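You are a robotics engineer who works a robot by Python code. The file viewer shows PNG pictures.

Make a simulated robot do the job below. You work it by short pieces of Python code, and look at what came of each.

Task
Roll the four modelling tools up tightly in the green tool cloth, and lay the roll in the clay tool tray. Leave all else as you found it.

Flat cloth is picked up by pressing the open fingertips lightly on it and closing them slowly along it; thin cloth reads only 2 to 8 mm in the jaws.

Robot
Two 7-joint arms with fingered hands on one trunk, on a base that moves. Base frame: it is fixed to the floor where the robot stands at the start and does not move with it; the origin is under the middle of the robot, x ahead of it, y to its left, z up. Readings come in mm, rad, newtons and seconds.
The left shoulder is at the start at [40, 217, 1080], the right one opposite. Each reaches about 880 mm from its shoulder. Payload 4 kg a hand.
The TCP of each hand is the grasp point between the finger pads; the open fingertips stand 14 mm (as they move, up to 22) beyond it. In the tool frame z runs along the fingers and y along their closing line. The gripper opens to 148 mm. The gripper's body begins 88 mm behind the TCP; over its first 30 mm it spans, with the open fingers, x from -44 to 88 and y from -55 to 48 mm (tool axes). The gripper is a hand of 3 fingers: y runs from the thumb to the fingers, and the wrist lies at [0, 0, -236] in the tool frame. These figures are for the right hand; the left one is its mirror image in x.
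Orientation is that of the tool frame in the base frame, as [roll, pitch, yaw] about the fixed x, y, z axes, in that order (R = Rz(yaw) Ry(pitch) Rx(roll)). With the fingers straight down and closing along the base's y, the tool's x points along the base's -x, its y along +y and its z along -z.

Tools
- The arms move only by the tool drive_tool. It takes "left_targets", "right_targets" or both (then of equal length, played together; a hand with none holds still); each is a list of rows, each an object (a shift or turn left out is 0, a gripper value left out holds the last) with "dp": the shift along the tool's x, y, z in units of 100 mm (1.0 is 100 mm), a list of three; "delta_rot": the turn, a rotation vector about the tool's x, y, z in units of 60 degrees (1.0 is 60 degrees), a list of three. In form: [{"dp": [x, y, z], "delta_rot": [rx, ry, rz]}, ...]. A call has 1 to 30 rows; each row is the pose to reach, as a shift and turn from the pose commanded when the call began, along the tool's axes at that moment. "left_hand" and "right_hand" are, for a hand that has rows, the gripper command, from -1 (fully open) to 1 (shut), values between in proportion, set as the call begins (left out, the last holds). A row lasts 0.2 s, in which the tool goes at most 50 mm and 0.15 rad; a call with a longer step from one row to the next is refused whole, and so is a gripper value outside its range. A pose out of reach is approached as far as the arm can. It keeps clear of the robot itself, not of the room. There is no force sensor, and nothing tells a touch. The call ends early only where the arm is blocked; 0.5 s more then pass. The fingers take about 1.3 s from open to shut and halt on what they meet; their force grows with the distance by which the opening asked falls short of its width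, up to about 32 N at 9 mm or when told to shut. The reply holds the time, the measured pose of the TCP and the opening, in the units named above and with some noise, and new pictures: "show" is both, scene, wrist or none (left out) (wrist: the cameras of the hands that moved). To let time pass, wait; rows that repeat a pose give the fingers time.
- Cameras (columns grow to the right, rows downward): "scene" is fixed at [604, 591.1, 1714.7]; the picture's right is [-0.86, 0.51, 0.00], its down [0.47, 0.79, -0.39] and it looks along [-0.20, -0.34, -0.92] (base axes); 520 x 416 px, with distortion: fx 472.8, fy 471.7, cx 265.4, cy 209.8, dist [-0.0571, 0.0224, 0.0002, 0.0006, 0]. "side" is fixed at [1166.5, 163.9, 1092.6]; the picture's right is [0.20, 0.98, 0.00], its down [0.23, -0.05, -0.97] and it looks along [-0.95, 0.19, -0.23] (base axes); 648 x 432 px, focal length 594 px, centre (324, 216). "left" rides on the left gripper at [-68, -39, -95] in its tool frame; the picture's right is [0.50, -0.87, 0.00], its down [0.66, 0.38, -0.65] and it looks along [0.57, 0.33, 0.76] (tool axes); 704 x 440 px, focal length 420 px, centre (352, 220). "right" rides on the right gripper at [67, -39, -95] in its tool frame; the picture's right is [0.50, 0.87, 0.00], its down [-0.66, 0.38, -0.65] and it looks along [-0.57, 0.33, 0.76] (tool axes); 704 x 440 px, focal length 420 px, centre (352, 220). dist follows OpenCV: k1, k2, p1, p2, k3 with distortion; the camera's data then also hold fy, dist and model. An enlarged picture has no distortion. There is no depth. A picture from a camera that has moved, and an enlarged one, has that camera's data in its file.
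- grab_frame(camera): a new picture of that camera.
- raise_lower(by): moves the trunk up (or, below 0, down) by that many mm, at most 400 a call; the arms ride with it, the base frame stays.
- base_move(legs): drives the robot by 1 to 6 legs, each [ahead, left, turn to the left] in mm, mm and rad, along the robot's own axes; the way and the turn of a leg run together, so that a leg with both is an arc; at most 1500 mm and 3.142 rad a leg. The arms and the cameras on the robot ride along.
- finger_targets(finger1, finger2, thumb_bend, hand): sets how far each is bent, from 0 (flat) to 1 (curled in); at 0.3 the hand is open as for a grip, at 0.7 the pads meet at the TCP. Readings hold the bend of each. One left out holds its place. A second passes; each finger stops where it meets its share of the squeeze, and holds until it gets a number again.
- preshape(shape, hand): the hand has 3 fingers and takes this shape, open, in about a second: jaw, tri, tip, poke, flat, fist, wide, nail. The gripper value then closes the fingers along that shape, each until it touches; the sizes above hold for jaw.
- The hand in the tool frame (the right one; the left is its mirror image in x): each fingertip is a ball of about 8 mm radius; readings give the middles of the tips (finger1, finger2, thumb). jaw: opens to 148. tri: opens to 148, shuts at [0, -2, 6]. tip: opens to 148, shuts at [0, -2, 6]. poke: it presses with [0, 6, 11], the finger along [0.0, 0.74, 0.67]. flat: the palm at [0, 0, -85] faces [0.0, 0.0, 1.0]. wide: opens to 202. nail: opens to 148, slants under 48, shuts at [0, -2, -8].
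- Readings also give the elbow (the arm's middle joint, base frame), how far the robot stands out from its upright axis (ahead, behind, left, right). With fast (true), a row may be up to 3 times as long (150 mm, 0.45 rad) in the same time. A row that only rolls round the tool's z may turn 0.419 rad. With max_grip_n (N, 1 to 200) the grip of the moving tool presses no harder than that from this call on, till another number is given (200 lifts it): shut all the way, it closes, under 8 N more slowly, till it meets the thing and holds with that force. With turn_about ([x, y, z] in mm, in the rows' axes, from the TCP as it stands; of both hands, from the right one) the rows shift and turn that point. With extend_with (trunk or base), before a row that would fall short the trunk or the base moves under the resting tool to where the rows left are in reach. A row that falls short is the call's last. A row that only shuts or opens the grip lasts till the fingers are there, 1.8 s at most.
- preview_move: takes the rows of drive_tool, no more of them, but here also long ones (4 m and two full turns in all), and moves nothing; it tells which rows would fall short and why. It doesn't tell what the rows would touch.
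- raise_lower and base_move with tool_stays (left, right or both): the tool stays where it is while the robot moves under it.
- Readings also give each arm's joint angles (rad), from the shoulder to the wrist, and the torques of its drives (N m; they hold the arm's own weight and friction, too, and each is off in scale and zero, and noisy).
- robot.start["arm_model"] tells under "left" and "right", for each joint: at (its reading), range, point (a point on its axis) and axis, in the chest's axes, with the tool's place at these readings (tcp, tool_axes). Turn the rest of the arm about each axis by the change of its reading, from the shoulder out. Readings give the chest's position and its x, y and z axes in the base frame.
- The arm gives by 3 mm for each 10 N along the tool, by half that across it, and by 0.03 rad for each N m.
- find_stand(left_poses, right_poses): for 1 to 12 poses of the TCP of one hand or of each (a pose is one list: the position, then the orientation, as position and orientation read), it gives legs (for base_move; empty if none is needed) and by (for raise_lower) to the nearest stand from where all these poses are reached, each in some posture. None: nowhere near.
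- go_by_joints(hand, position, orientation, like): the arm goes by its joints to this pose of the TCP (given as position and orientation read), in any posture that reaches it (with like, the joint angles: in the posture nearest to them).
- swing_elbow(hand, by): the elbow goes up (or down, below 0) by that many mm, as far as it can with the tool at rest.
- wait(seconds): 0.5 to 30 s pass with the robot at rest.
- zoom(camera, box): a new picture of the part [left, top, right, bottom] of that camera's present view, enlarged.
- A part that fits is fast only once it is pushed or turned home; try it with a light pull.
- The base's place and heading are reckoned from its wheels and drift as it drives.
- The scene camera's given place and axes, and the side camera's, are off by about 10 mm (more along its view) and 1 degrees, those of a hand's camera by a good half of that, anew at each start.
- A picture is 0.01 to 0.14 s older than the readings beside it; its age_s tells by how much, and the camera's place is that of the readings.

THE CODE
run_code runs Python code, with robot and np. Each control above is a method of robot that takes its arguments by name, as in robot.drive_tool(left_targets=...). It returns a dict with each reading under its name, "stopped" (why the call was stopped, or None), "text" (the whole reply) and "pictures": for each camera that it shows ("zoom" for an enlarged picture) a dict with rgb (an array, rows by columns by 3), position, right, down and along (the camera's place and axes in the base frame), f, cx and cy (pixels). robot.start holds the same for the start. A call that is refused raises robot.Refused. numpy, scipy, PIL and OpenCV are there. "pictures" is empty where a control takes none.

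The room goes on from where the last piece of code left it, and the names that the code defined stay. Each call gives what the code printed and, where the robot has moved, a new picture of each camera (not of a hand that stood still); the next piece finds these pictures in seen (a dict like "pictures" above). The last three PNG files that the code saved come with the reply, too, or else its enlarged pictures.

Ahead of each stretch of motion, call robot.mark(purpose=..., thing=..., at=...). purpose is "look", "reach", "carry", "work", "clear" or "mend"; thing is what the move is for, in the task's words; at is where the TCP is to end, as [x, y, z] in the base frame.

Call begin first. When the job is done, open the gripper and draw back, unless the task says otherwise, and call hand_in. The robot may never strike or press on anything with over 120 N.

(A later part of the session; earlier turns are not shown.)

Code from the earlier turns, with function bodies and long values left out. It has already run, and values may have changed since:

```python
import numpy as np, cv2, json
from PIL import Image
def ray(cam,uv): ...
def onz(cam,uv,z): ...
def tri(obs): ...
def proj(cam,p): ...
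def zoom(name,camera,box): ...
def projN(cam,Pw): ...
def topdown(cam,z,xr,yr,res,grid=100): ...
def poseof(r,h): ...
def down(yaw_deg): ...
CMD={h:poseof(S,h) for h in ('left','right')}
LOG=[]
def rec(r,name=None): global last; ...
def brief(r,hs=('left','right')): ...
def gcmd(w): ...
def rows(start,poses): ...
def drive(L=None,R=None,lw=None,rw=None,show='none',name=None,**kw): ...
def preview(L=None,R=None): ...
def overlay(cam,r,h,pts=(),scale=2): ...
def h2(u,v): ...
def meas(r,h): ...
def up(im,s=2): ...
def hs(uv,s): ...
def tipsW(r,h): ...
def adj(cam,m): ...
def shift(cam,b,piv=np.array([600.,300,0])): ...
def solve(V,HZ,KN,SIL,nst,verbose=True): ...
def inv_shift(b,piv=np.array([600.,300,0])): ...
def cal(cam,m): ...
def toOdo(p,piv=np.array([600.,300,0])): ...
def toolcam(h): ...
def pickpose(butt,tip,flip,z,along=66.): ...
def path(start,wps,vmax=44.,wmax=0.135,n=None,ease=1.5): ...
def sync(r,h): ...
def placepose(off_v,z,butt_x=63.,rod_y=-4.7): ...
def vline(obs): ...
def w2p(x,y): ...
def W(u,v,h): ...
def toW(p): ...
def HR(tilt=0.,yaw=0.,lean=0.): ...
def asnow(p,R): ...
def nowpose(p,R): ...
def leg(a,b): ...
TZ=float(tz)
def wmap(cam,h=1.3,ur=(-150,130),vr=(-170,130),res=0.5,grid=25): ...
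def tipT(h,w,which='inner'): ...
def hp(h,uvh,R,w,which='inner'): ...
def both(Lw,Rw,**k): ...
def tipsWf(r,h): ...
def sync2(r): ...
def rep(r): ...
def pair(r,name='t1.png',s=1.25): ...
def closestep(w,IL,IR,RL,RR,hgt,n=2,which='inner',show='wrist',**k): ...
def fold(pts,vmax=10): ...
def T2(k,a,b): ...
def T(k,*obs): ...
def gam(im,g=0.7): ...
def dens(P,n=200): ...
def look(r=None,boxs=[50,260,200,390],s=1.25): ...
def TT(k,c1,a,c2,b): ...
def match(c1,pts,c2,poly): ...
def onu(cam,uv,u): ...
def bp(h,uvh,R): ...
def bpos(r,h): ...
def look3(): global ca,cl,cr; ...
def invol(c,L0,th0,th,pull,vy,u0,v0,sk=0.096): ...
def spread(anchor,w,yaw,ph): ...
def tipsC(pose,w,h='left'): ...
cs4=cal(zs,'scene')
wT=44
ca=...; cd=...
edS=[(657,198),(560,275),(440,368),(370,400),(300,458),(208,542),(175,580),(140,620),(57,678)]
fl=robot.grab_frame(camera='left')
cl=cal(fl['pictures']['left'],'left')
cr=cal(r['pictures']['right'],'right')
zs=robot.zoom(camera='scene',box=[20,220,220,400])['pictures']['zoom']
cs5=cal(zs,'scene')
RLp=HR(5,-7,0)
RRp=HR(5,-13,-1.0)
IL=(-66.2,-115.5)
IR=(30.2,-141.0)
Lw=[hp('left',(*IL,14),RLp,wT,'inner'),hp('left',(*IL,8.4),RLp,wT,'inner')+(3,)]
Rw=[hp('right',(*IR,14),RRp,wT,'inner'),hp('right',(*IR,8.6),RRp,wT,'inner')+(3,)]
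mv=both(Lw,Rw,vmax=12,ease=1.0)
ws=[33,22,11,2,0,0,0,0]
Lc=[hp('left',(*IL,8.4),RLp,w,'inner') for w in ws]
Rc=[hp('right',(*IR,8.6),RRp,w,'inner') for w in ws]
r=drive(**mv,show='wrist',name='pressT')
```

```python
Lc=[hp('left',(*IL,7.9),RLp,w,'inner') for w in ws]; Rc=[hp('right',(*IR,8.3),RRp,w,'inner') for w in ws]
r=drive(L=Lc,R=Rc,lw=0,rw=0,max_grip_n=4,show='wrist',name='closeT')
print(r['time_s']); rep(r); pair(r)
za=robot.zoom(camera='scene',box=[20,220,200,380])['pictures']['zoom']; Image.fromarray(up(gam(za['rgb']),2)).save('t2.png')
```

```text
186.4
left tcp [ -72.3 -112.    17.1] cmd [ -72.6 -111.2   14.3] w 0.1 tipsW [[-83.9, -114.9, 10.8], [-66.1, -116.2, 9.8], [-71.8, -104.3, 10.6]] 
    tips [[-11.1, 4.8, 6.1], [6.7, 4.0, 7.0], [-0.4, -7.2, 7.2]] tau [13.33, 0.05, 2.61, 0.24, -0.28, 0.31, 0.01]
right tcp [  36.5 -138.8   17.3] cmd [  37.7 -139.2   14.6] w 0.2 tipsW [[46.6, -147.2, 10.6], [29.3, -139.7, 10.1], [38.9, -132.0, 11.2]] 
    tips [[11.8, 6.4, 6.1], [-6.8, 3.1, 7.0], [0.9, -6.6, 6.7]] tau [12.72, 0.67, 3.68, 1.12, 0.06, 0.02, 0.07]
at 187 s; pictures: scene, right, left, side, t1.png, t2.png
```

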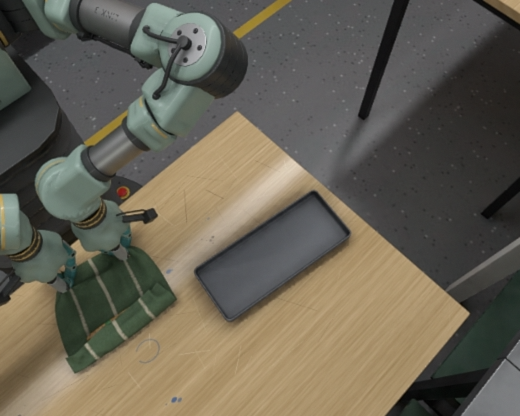

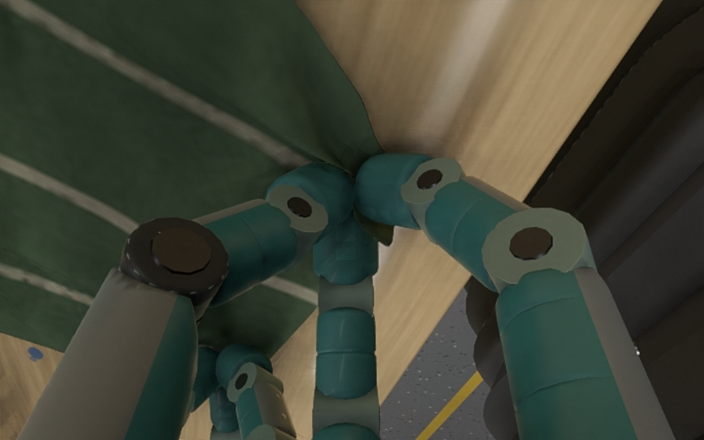

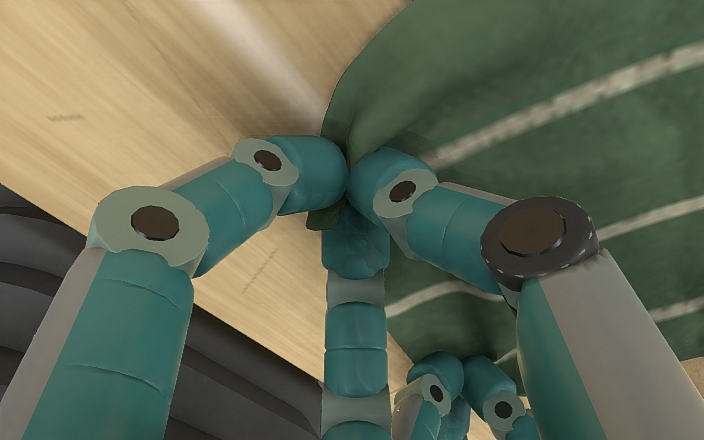

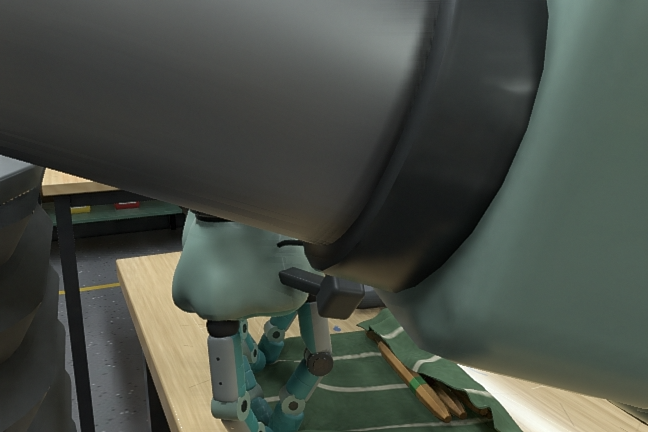

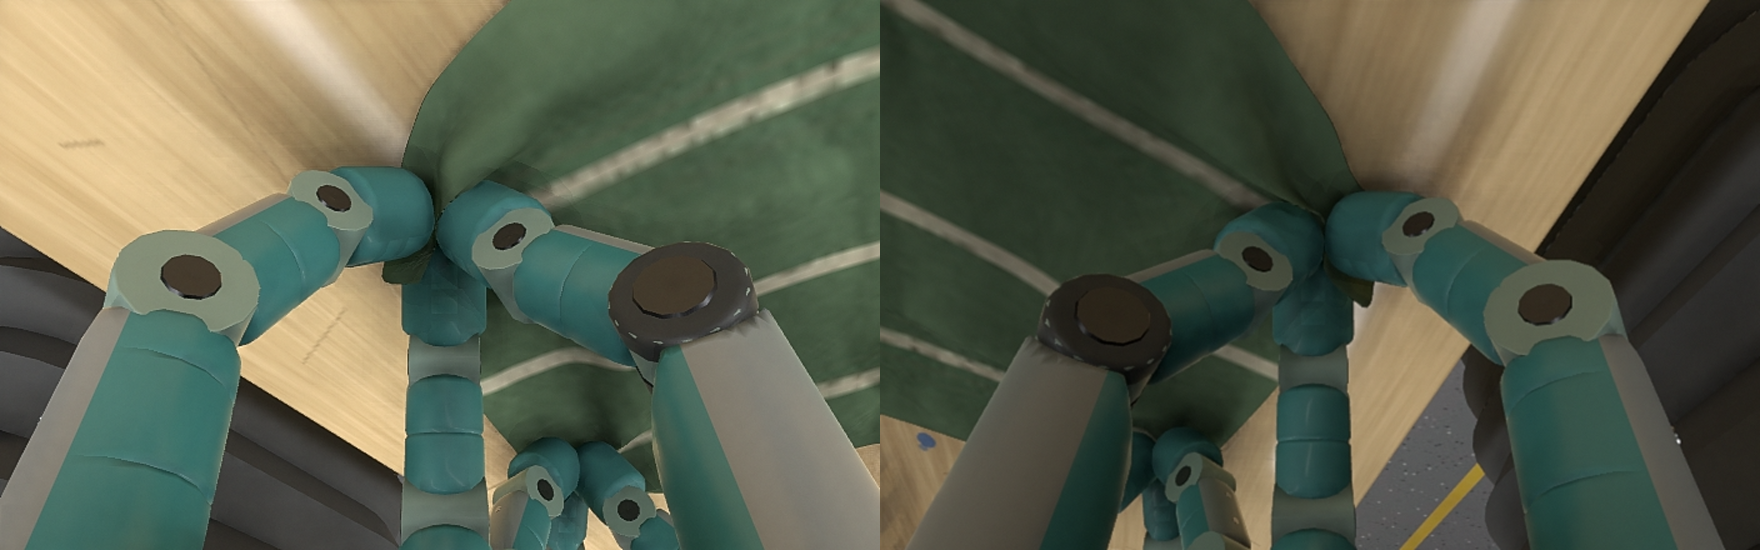

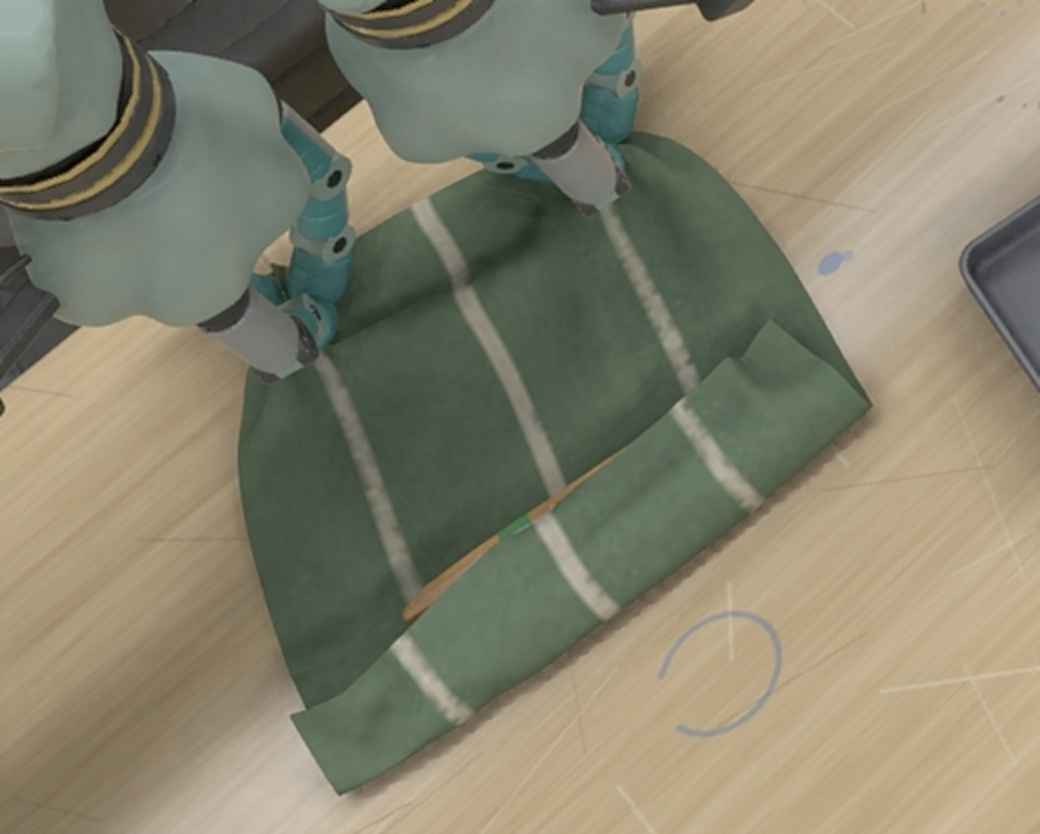

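```python
def upz(P,d): return (P[0]+np.array([0,0,d]),P[1])
r=drive(L=[upz(CMD['left'],3.2)]*3,R=[upz(CMD['right'],3.2)]*3,lw=0,rw=0,max_grip_n=12,show='wrist',name='easeT')
rep(r)
a=robot.zoom(camera='left',box=[260,100,460,260])['pictures']['zoom']; b=robot.zoom(camera='right',box=[250,120,450,280])['pictures']['zoom']
Image.fromarray(np.hstack([up(gam(a['rgb'],.6),1.25),up(gam(b['rgb'],.6),1.25)])).save('t1.png')
zs=robot.zoom(camera='scene',box=[20,220,220,400])['pictures']['zoom']; cs6=cal(zs,'scene')
Image.fromarray(np.hstack([wmap(cs5,h=1.3,vr=(-200,100)),wmap(cs6,h=1.3,vr=(-200,100))])).save('t2.png')
zd=robot.zoom(camera='side',box=[340,298,540,432])['pictures']['zoom']; cd=cal(zd,'side')
Image.fromarray(up(gam(zd['rgb'],.65),2)).save('t3.png')
```

```text
left tcp [ -73.5 -111.4   18.7] cmd [ -72.6 -111.2   17.5] w 0.1 tipsW [[-83.9, -115.3, 12.6], [-67.9, -114.3, 13.5], [-73.5, -106.3, 12.8]] 
    tips [[-9.8, 5.7, 5.8], [6.0, 2.6, 5.0], [-0.6, -4.6, 6.3]] tau [15.36, -0.3, 4.28, 0.63, -0.11, 0.11, -0.03]
right tcp [  36.5 -139.2   17.3] cmd [  37.7 -139.2   17.8] w 0.2 tipsW [[45.2, -145.9, 11.2], [31.4, -139.7, 9.8], [39.0, -132.4, 11.2]] 
    tips [[10.0, 5.1, 5.6], [-4.8, 2.3, 7.4], [0.9, -6.6, 6.7]] tau [14.06, 0.27, 5.02, 1.35, 0.04, 0.01, -0.02]
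at 189 s; pictures: scene, side, t1.png, t2.png, t3.png
```

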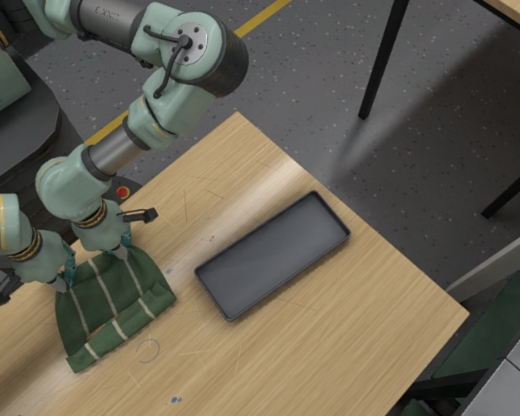

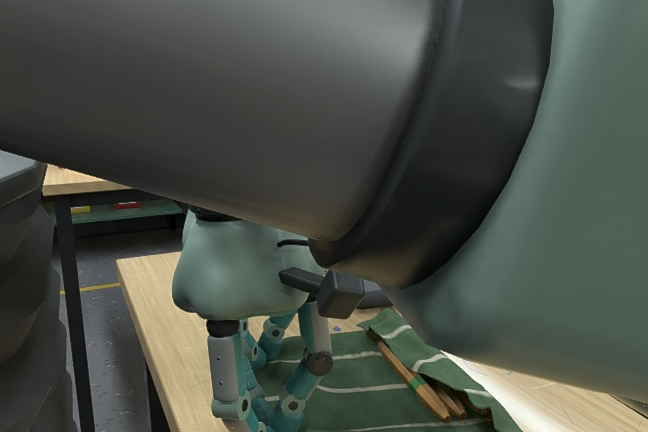

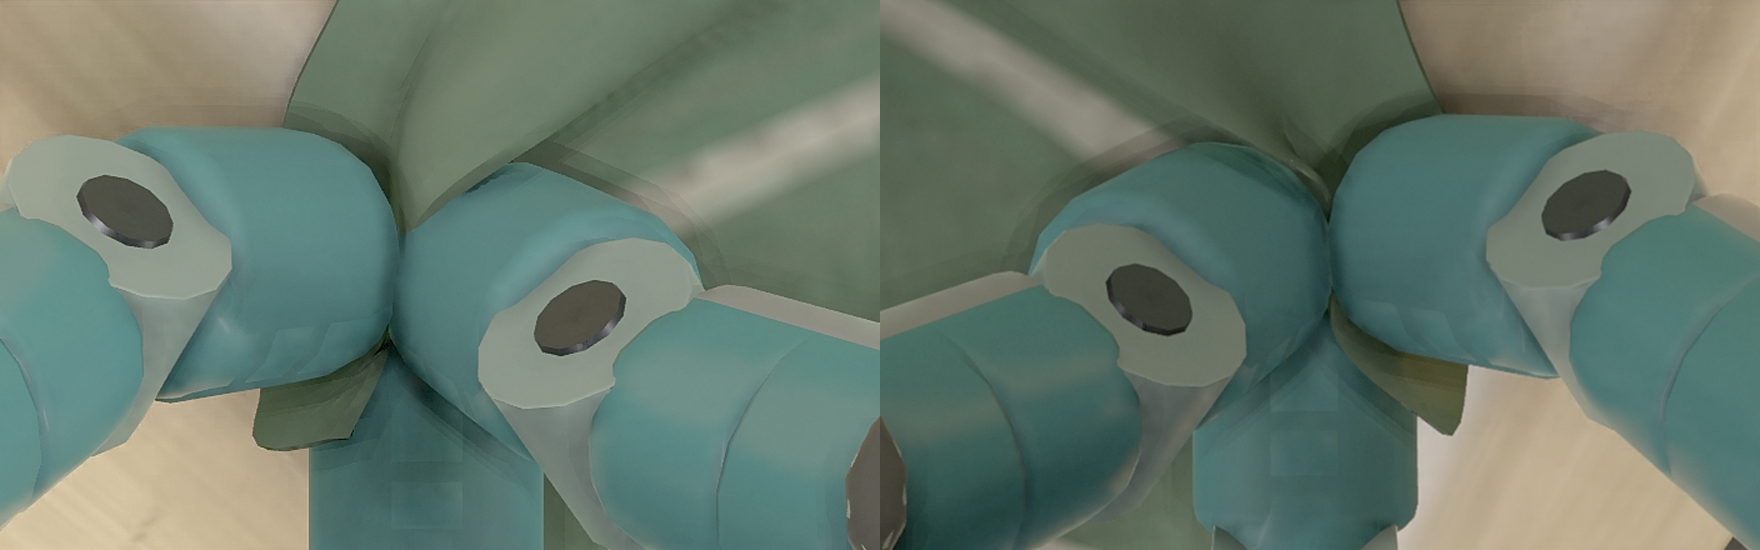

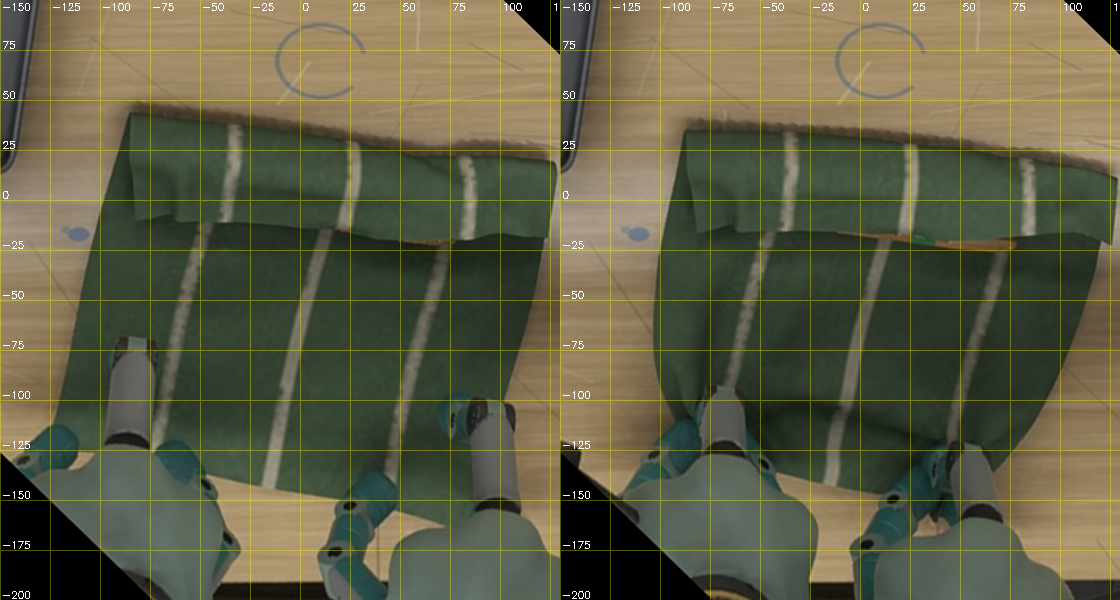

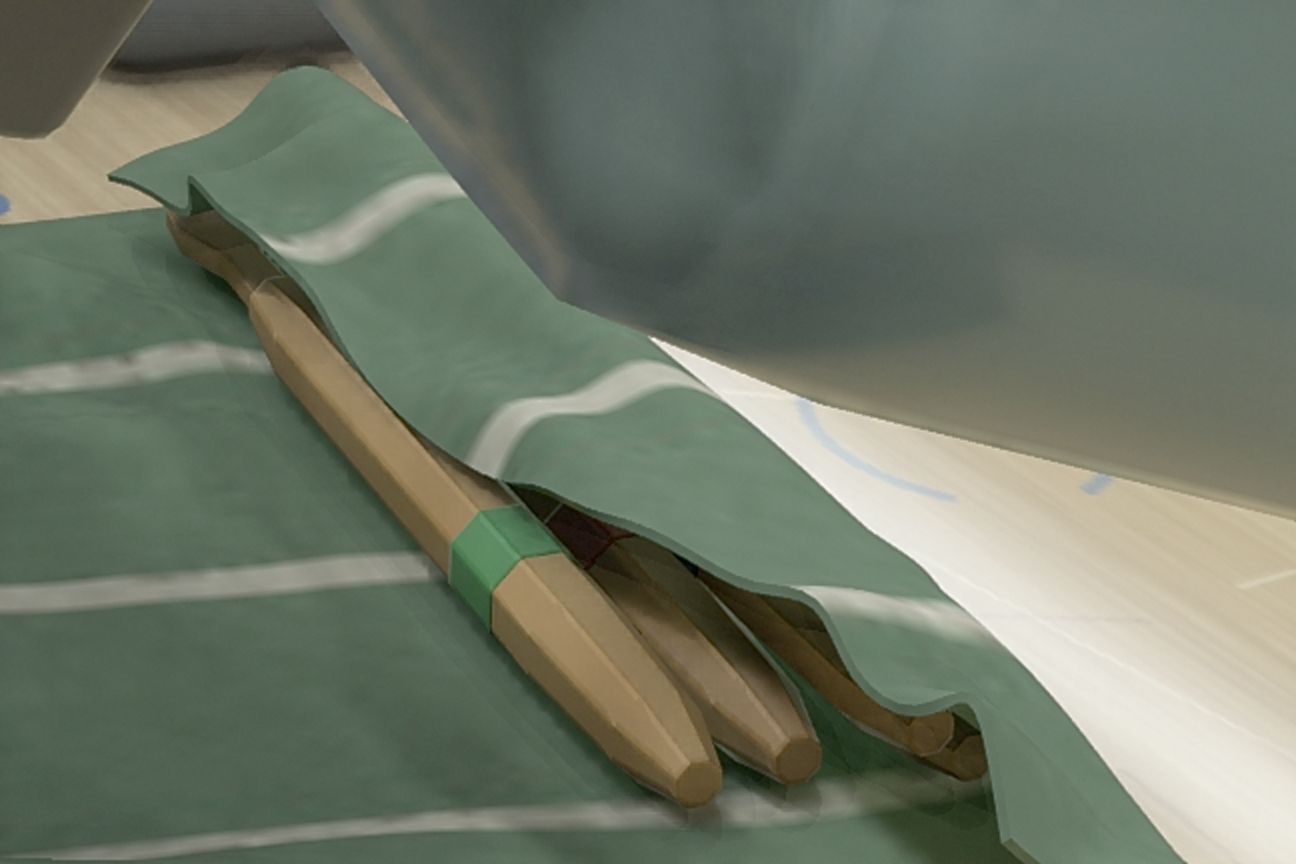

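```python
for nm,q,h in [('green butt',(698,783),7.5),('red butt',(797,760),7.5),('yellow butt',(968,758),7.5),('blue butt',(933,733),19),('green band',(500,535),13),('green neck',(265,290),10),('green tip',(180,220),8)]: print(nm,toW(onz(cd,h2(*q),TZ+h)).round(1))
za=robot.zoom(camera='scene',box=[65,275,185,378])['pictures']['zoom']; ca=cal(za,'scene')
Image.fromarray(up(gam(za['rgb']),2)).save('t2.png')
print(bpos(r,'left'),bpos(r,'right'))
```

```text
green butt [ 75.8 -18.3   7.5]
red butt [76.6 -5.8  7.5]
yellow butt [84.2 11.5  7.5]
blue butt [93.5 -1.4 19. ]
green band [ 29.  -13.9  13. ]
green neck [-47.7  -3.2  10. ]
green tip [-77.3  -0.8   8. ]
[ -73.5 -110.8   10.8] [  36.6 -138.5    9.3]
at 191 s; pictures: t2.png
```

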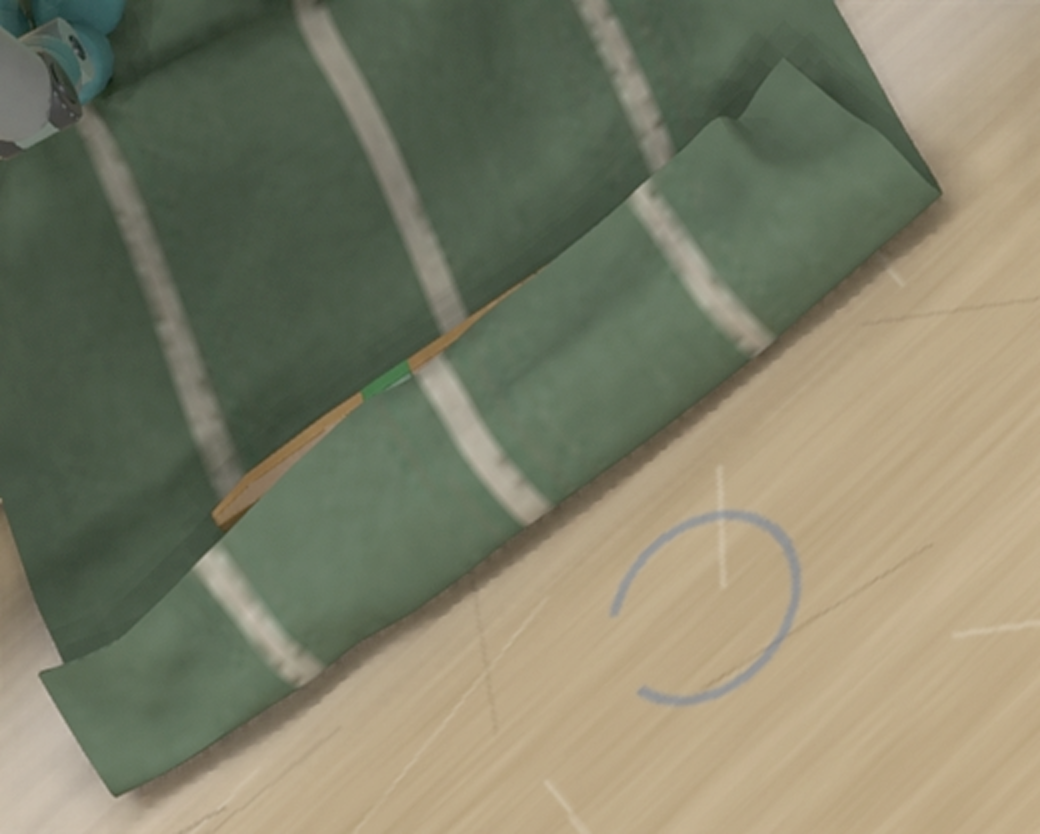

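```python
SK=np.radians(6.8); G0=np.array([10,-10.5]); Aa=np.array([np.cos(SK),-np.sin(SK)]); Nn=np.array([np.sin(SK),np.cos(SK)])
def PW(a,n,h): q=G0+a*Aa+n*Nn; return (q[0],q[1],h)
def toP(p): q=np.array(p[:2])-G0; return np.array([q@Aa,q@Nn,p[2]])
def arcp(L,th,slack):
    t=np.radians(th); rem=L-7.2*t-slack
    return -7.2*np.sin(t)-rem*np.cos(t), 7.8-7.2*np.cos(t)+rem*np.sin(t)
LL,LR=113,126
Lw=[];Rw=[]
for th,sl,f in ((14,5,.1),(35,7,.35),(60,7,.7),(86,5,1)):
    n,h=arcp(LL,th,sl); Lw.append(bp('left',PW(-71+7*f,n,h),HR(5-5*f,-7,-5*f)))
    n,h=arcp(LR,th,sl); Rw.append(bp('right',PW(41.5+7*f,n,h),HR(5-5*f,-13+5*f,5*f)))
    print(toP(toW(Lw[-1][0])).round(1),toP(toW(Rw[-1][0])).round(1))
Lw[0]+=(10,);Rw[0]+=(10,)
mv=both(Lw,Rw,vmax=20)
pv=preview(**mv); print(len(mv['L']))
if 'every row is in reach' in pv['text']:
    robot.mark(purpose='work',thing='green tool cloth',at=[float(x) for x in Rw[-1][0]])
    r=drive(**mv,show='wrist',name='tailup')
    print(r['stopped'],toP(bpos(r,'left')),toP(bpos(r,'right')),r['left_fingertips'],r['right_fingertips'])
    C=look(r,boxs=[50,255,190,385])
```

```text
[ -70.3 -105.5   34.5] [  42.3 -118.1   37.6]
[-68.7 -87.8  68.2] [ 44.2 -98.4  75.6]
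[-66.6 -55.7  97.5] [ 46.9 -62.1 108.7]
[-64.7 -14.  112.2] [ 49.2 -14.8 125.2]
every row is in reach
left fingertips at the last pose, as now bent (base frame): [[665.0, 302.0, 954.0], [681.0, 306.0, 956.0], [674.0, 313.0, 954.0]]
right fingertips at the last pose, as now bent (base frame): [[798.0, 315.0, 967.0], [782.0, 317.0, 967.0], [787.0, 327.0, 966.0]]
11
None [-62.6 -16.2 105.9] [ 47.6 -16.4 115.8] [[-9.8, 5.7, 5.8], [6.1, 4.1, 5.7], [-0.6, -4.6, 6.3]] [[10.0, 5.1, 5.6], [-4.8, 2.3, 7.4], [0.9, -6.6, 6.7]]
at 194 s; pictures: scene, right, left, side, t1.png, t2.png, t3.png
```

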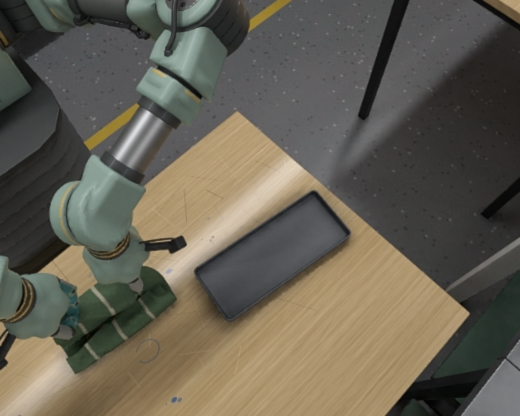

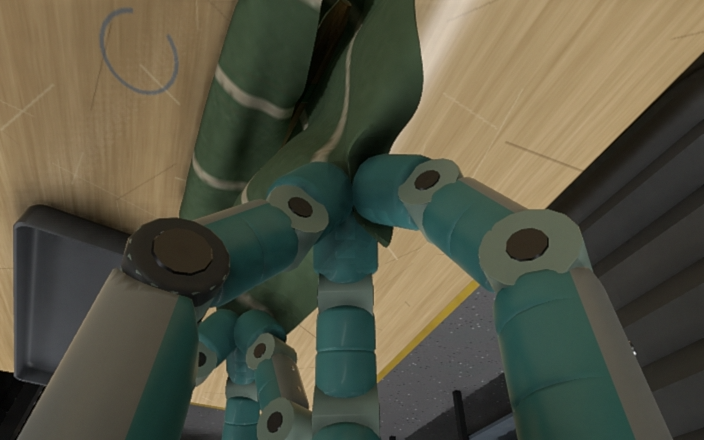

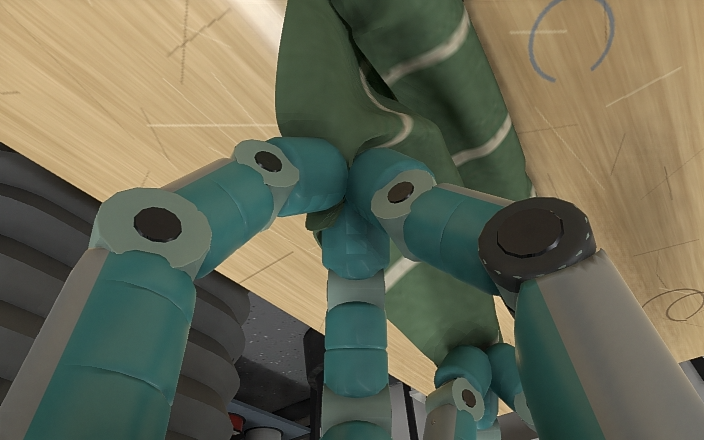

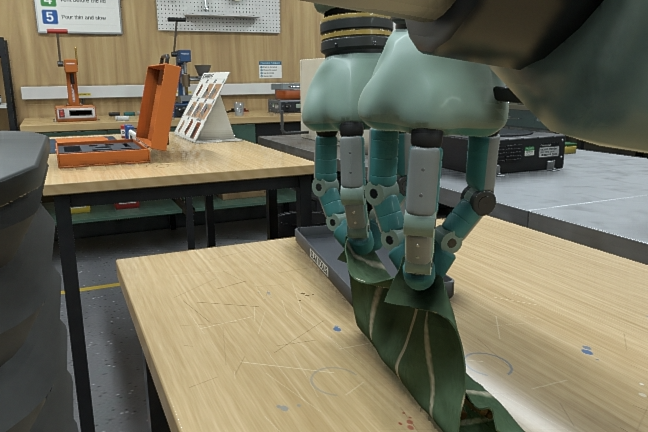

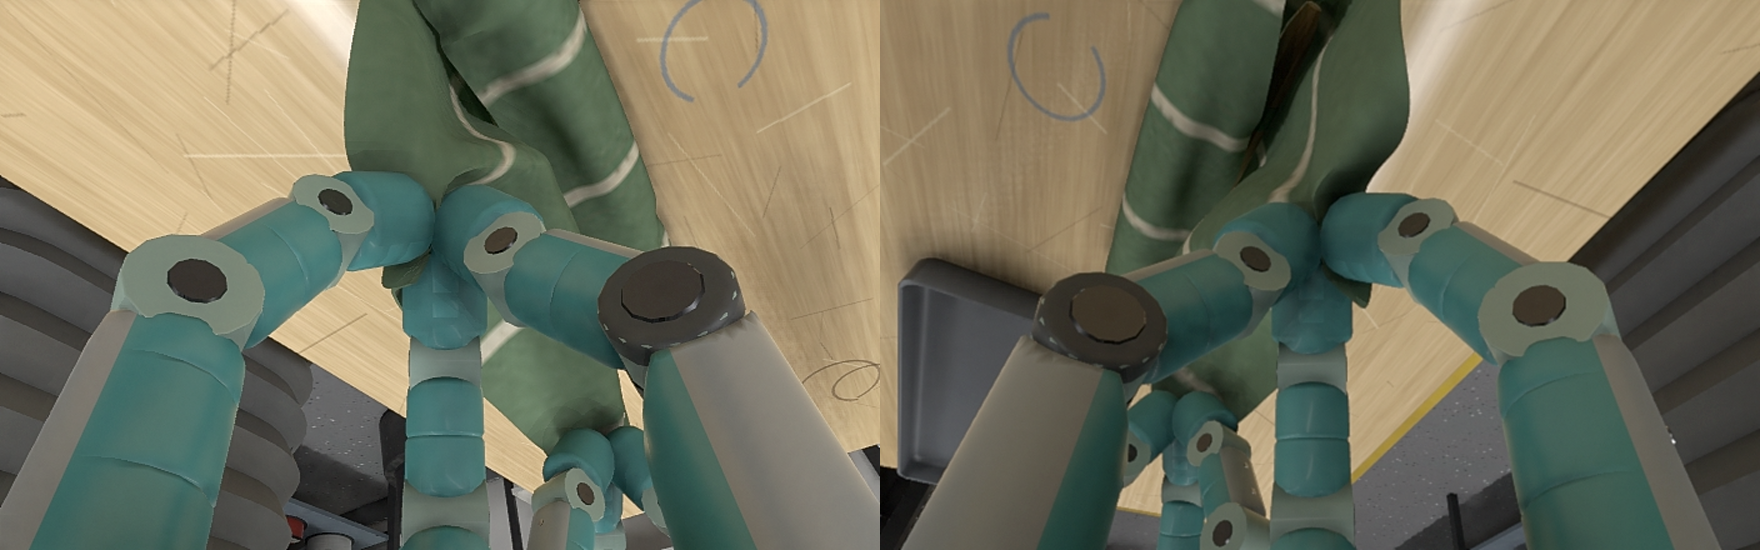

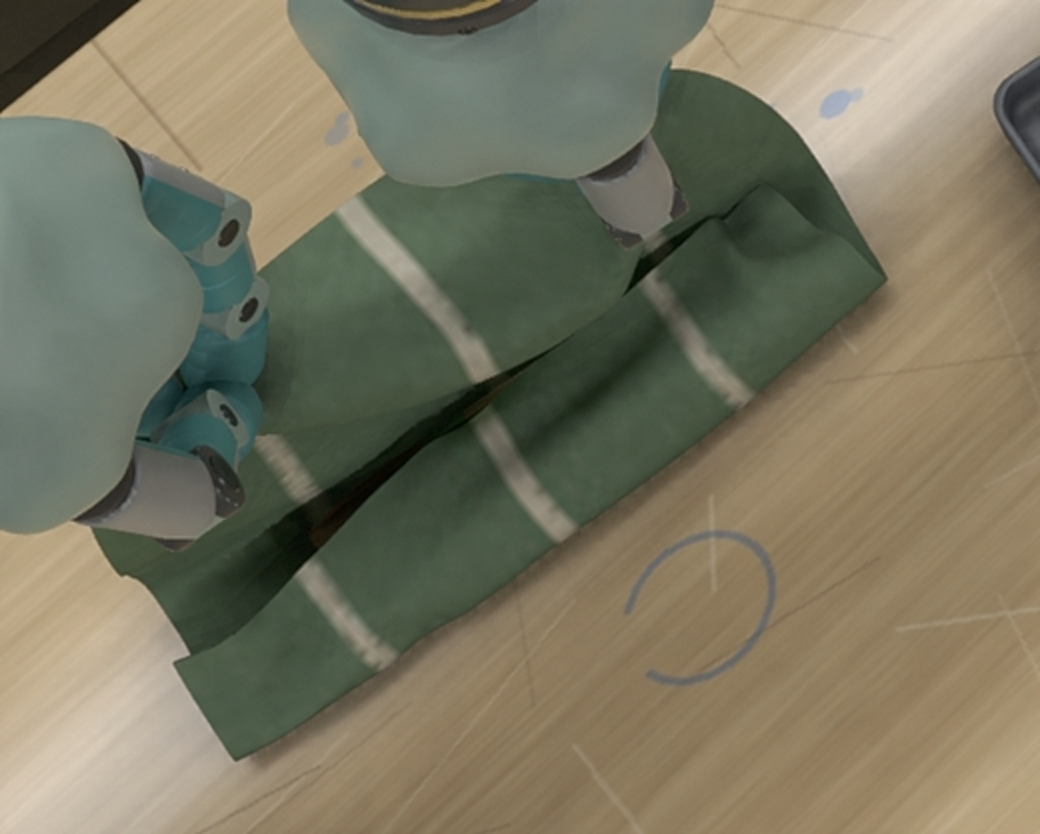

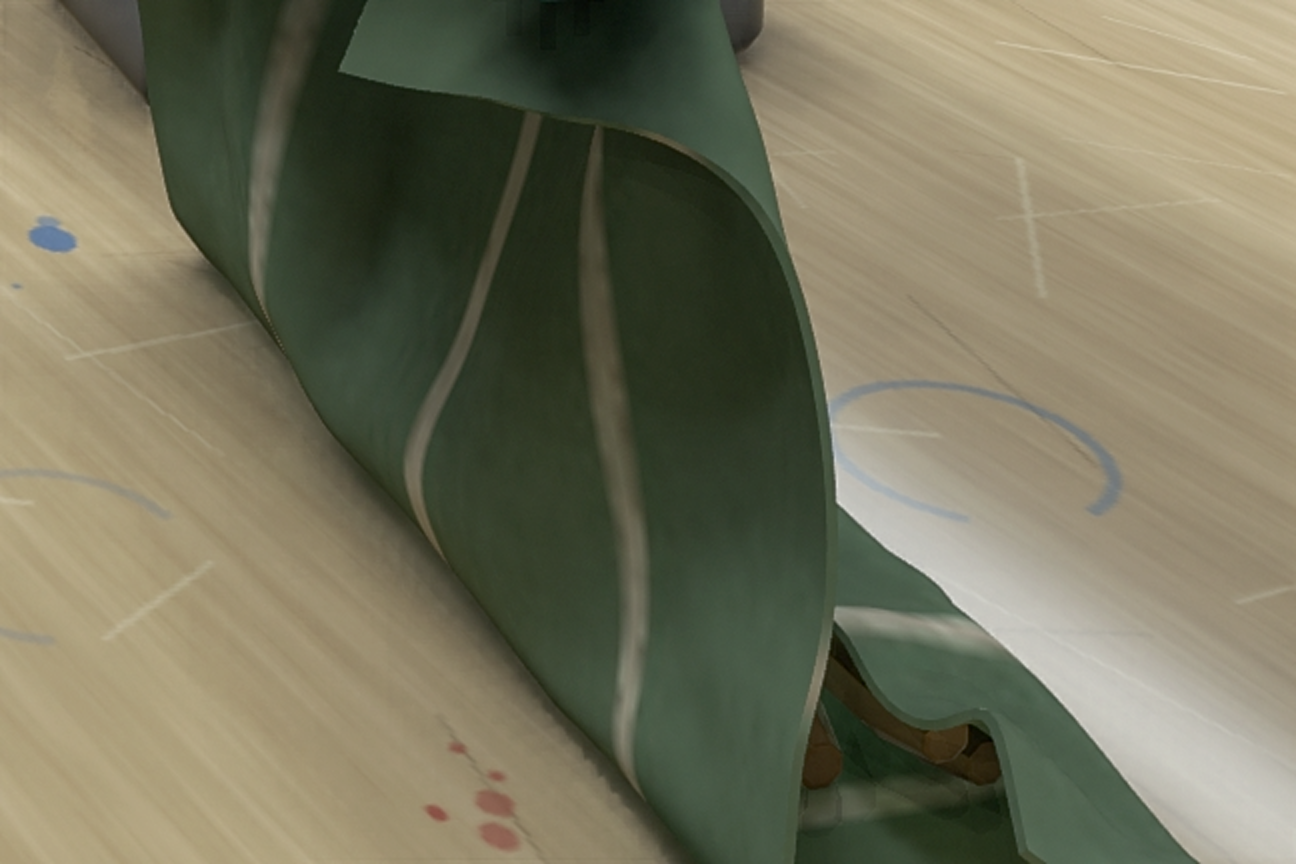

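```python
cd=C['side']; ca=C['scene']
for h in (3,7,12): print(h,[toP(toW(onz(cd,h2(*q),TZ+h))).round(0).tolist() for q in [(175,210),(225,275),(270,335),(330,430),(440,555),(550,690),(640,795),(695,860)]])
def ona(cam,uv,a):
    o,d=ray(cam,uv); ow=toP(toW(o)); dw=toP(toW(o+d*100))-ow
    return ow+dw*(a-ow[0])/dw[0]
print('mid stripe',[ona(cd,h2(*q),a).round(0).tolist() for q,a in [((440,555),0),((420,515),0),((412,465),0),((440,390),-1),((490,270),-3),((535,115),-5)]])
print('right stripe',[ona(cd,h2(*q),a).round(0).tolist() for q,a in [((638,790),58),((622,740),58),((630,650),57),((635,540),56),((615,420),54),((592,260),51),((598,130),49)]])
print('left stripe',[ona(cd,h2(*q),a).round(0).tolist() for q,a in [((272,335),-59),((258,280),-59),((262,200),-59),((280,100),-60),((305,5),-60)]])
for nm,q,h in [('red butt',(820,765),7.5),('yellow butt',(982,762),7.5),('blue butt',(945,742),19)]: print(nm,toW(onz(cd,h2(*q),TZ+h)).round(1))
```

```text
3 [[-118.0, 0.0, 3.0], [-92.0, -1.0, 3.0], [-70.0, -2.0, 3.0], [-39.0, -6.0, 3.0], [-1.0, -5.0, 3.0], [34.0, -6.0, 3.0], [58.0, -7.0, 3.0], [72.0, -7.0, 3.0]]
7 [[-110.0, -3.0, 7.0], [-84.0, -4.0, 7.0], [-62.0, -5.0, 7.0], [-31.0, -9.0, 7.0], [6.0, -9.0, 7.0], [40.0, -10.0, 7.0], [64.0, -10.0, 7.0], [77.0, -10.0, 7.0]]
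12 [[-99.0, -7.0, 12.0], [-74.0, -8.0, 12.0], [-52.0, -9.0, 12.0], [-22.0, -12.0, 12.0], [14.0, -12.0, 12.0], [48.0, -13.0, 12.0], [71.0, -14.0, 12.0], [84.0, -14.0, 12.0]]
mid stripe [[0.0, -6.0, 4.0], [0.0, -9.0, 10.0], [0.0, -10.0, 17.0], [-1.0, -6.0, 27.0], [-3.0, 2.0, 42.0], [-5.0, 9.0, 62.0]]
right stripe [[58.0, -7.0, 4.0], [58.0, -9.0, 11.0], [57.0, -8.0, 21.0], [56.0, -7.0, 35.0], [54.0, -9.0, 49.0], [51.0, -11.0, 68.0], [49.0, -10.0, 83.0]]
left stripe [[-59.0, -6.0, 9.0], [-59.0, -9.0, 18.0], [-59.0, -8.0, 30.0], [-60.0, -5.0, 45.0], [-60.0, -1.0, 59.0]]
red butt [76.5 -5.6  7.5]
yellow butt [83.9 11.9  7.5]
blue butt [93.6 -1.9 19. ]
at 194 s; pictures: none, as the robot has not moved
```

```python
def env(L,th):
    if th<=146.3: return arcp(L,th,0)
    t=np.radians(th); rem=L-7.2*np.radians(146.3)-22.8-9*np.radians(th-146.3)
    return 20-9*np.sin(t)-rem*np.cos(t), 19-9*np.cos(t)+rem*np.sin(t)
Lw=[];Rw=[]
for th,f,al in ((105,.2,0),(125,.45,0),(146,.7,1),(163,.88,2),(177,1,3.5)):
    n,h=env(110-al,th); Lw.append(bp('left',PW(-64+3*f,n,h),HR(-27*f,-7,-5)))
    n,h=env(122-al,th); Rw.append(bp('right',PW(48.5+4*f,n,h),HR(-27*f,-8,5)))
    print(np.round(env(110-al,th),1),np.round(env(122-al,th),1))
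mv=both(Lw,Rw,vmax=16)
pv=preview(**mv); print(len(mv['L']))
if 'every row is in reach' in pv['text']:
    robot.mark(purpose='work',thing='green tool cloth',at=[float(x) for x in Rw[-1][0]])
    r=drive(**mv,show='wrist',name='tailover')
    print(r['stopped'],toP(bpos(r,'left')),toP(bpos(r,'right')),r['left_fingertips'],r['right_fingertips'])
    C=look(r,boxs=[60,265,200,390])
```

```text
[ 18.1 103.2] [ 21.2 114.8]
[48.2 89.2] [55.1 99. ]
[71.1 64.5] [81.1 71.2]
[78.8 46.4] [90.2 49.9]
[79.9 31.2] [91.9 31.8]
every row is in reach
left fingertips at the last pose, as now bent (base frame): [[660.0, 396.0, 883.0], [675.0, 400.0, 885.0], [669.0, 407.0, 878.0]]
right fingertips at the last pose, as now bent (base frame): [[792.0, 424.0, 884.0], [776.0, 425.0, 882.0], [781.0, 433.0, 878.0]]
12
None [-60.3  81.3  30.2] [52.4 94.2 29.3] [[-9.8, 5.7, 5.8], [6.3, 2.9, 4.6], [-0.6, -4.6, 6.3]] [[10.0, 5.1, 5.6], [-4.8, 2.3, 7.4], [0.9, -6.6, 6.7]]
at 201 s; pictures: scene, right, left, side, t1.png, t2.png, t3.png
```

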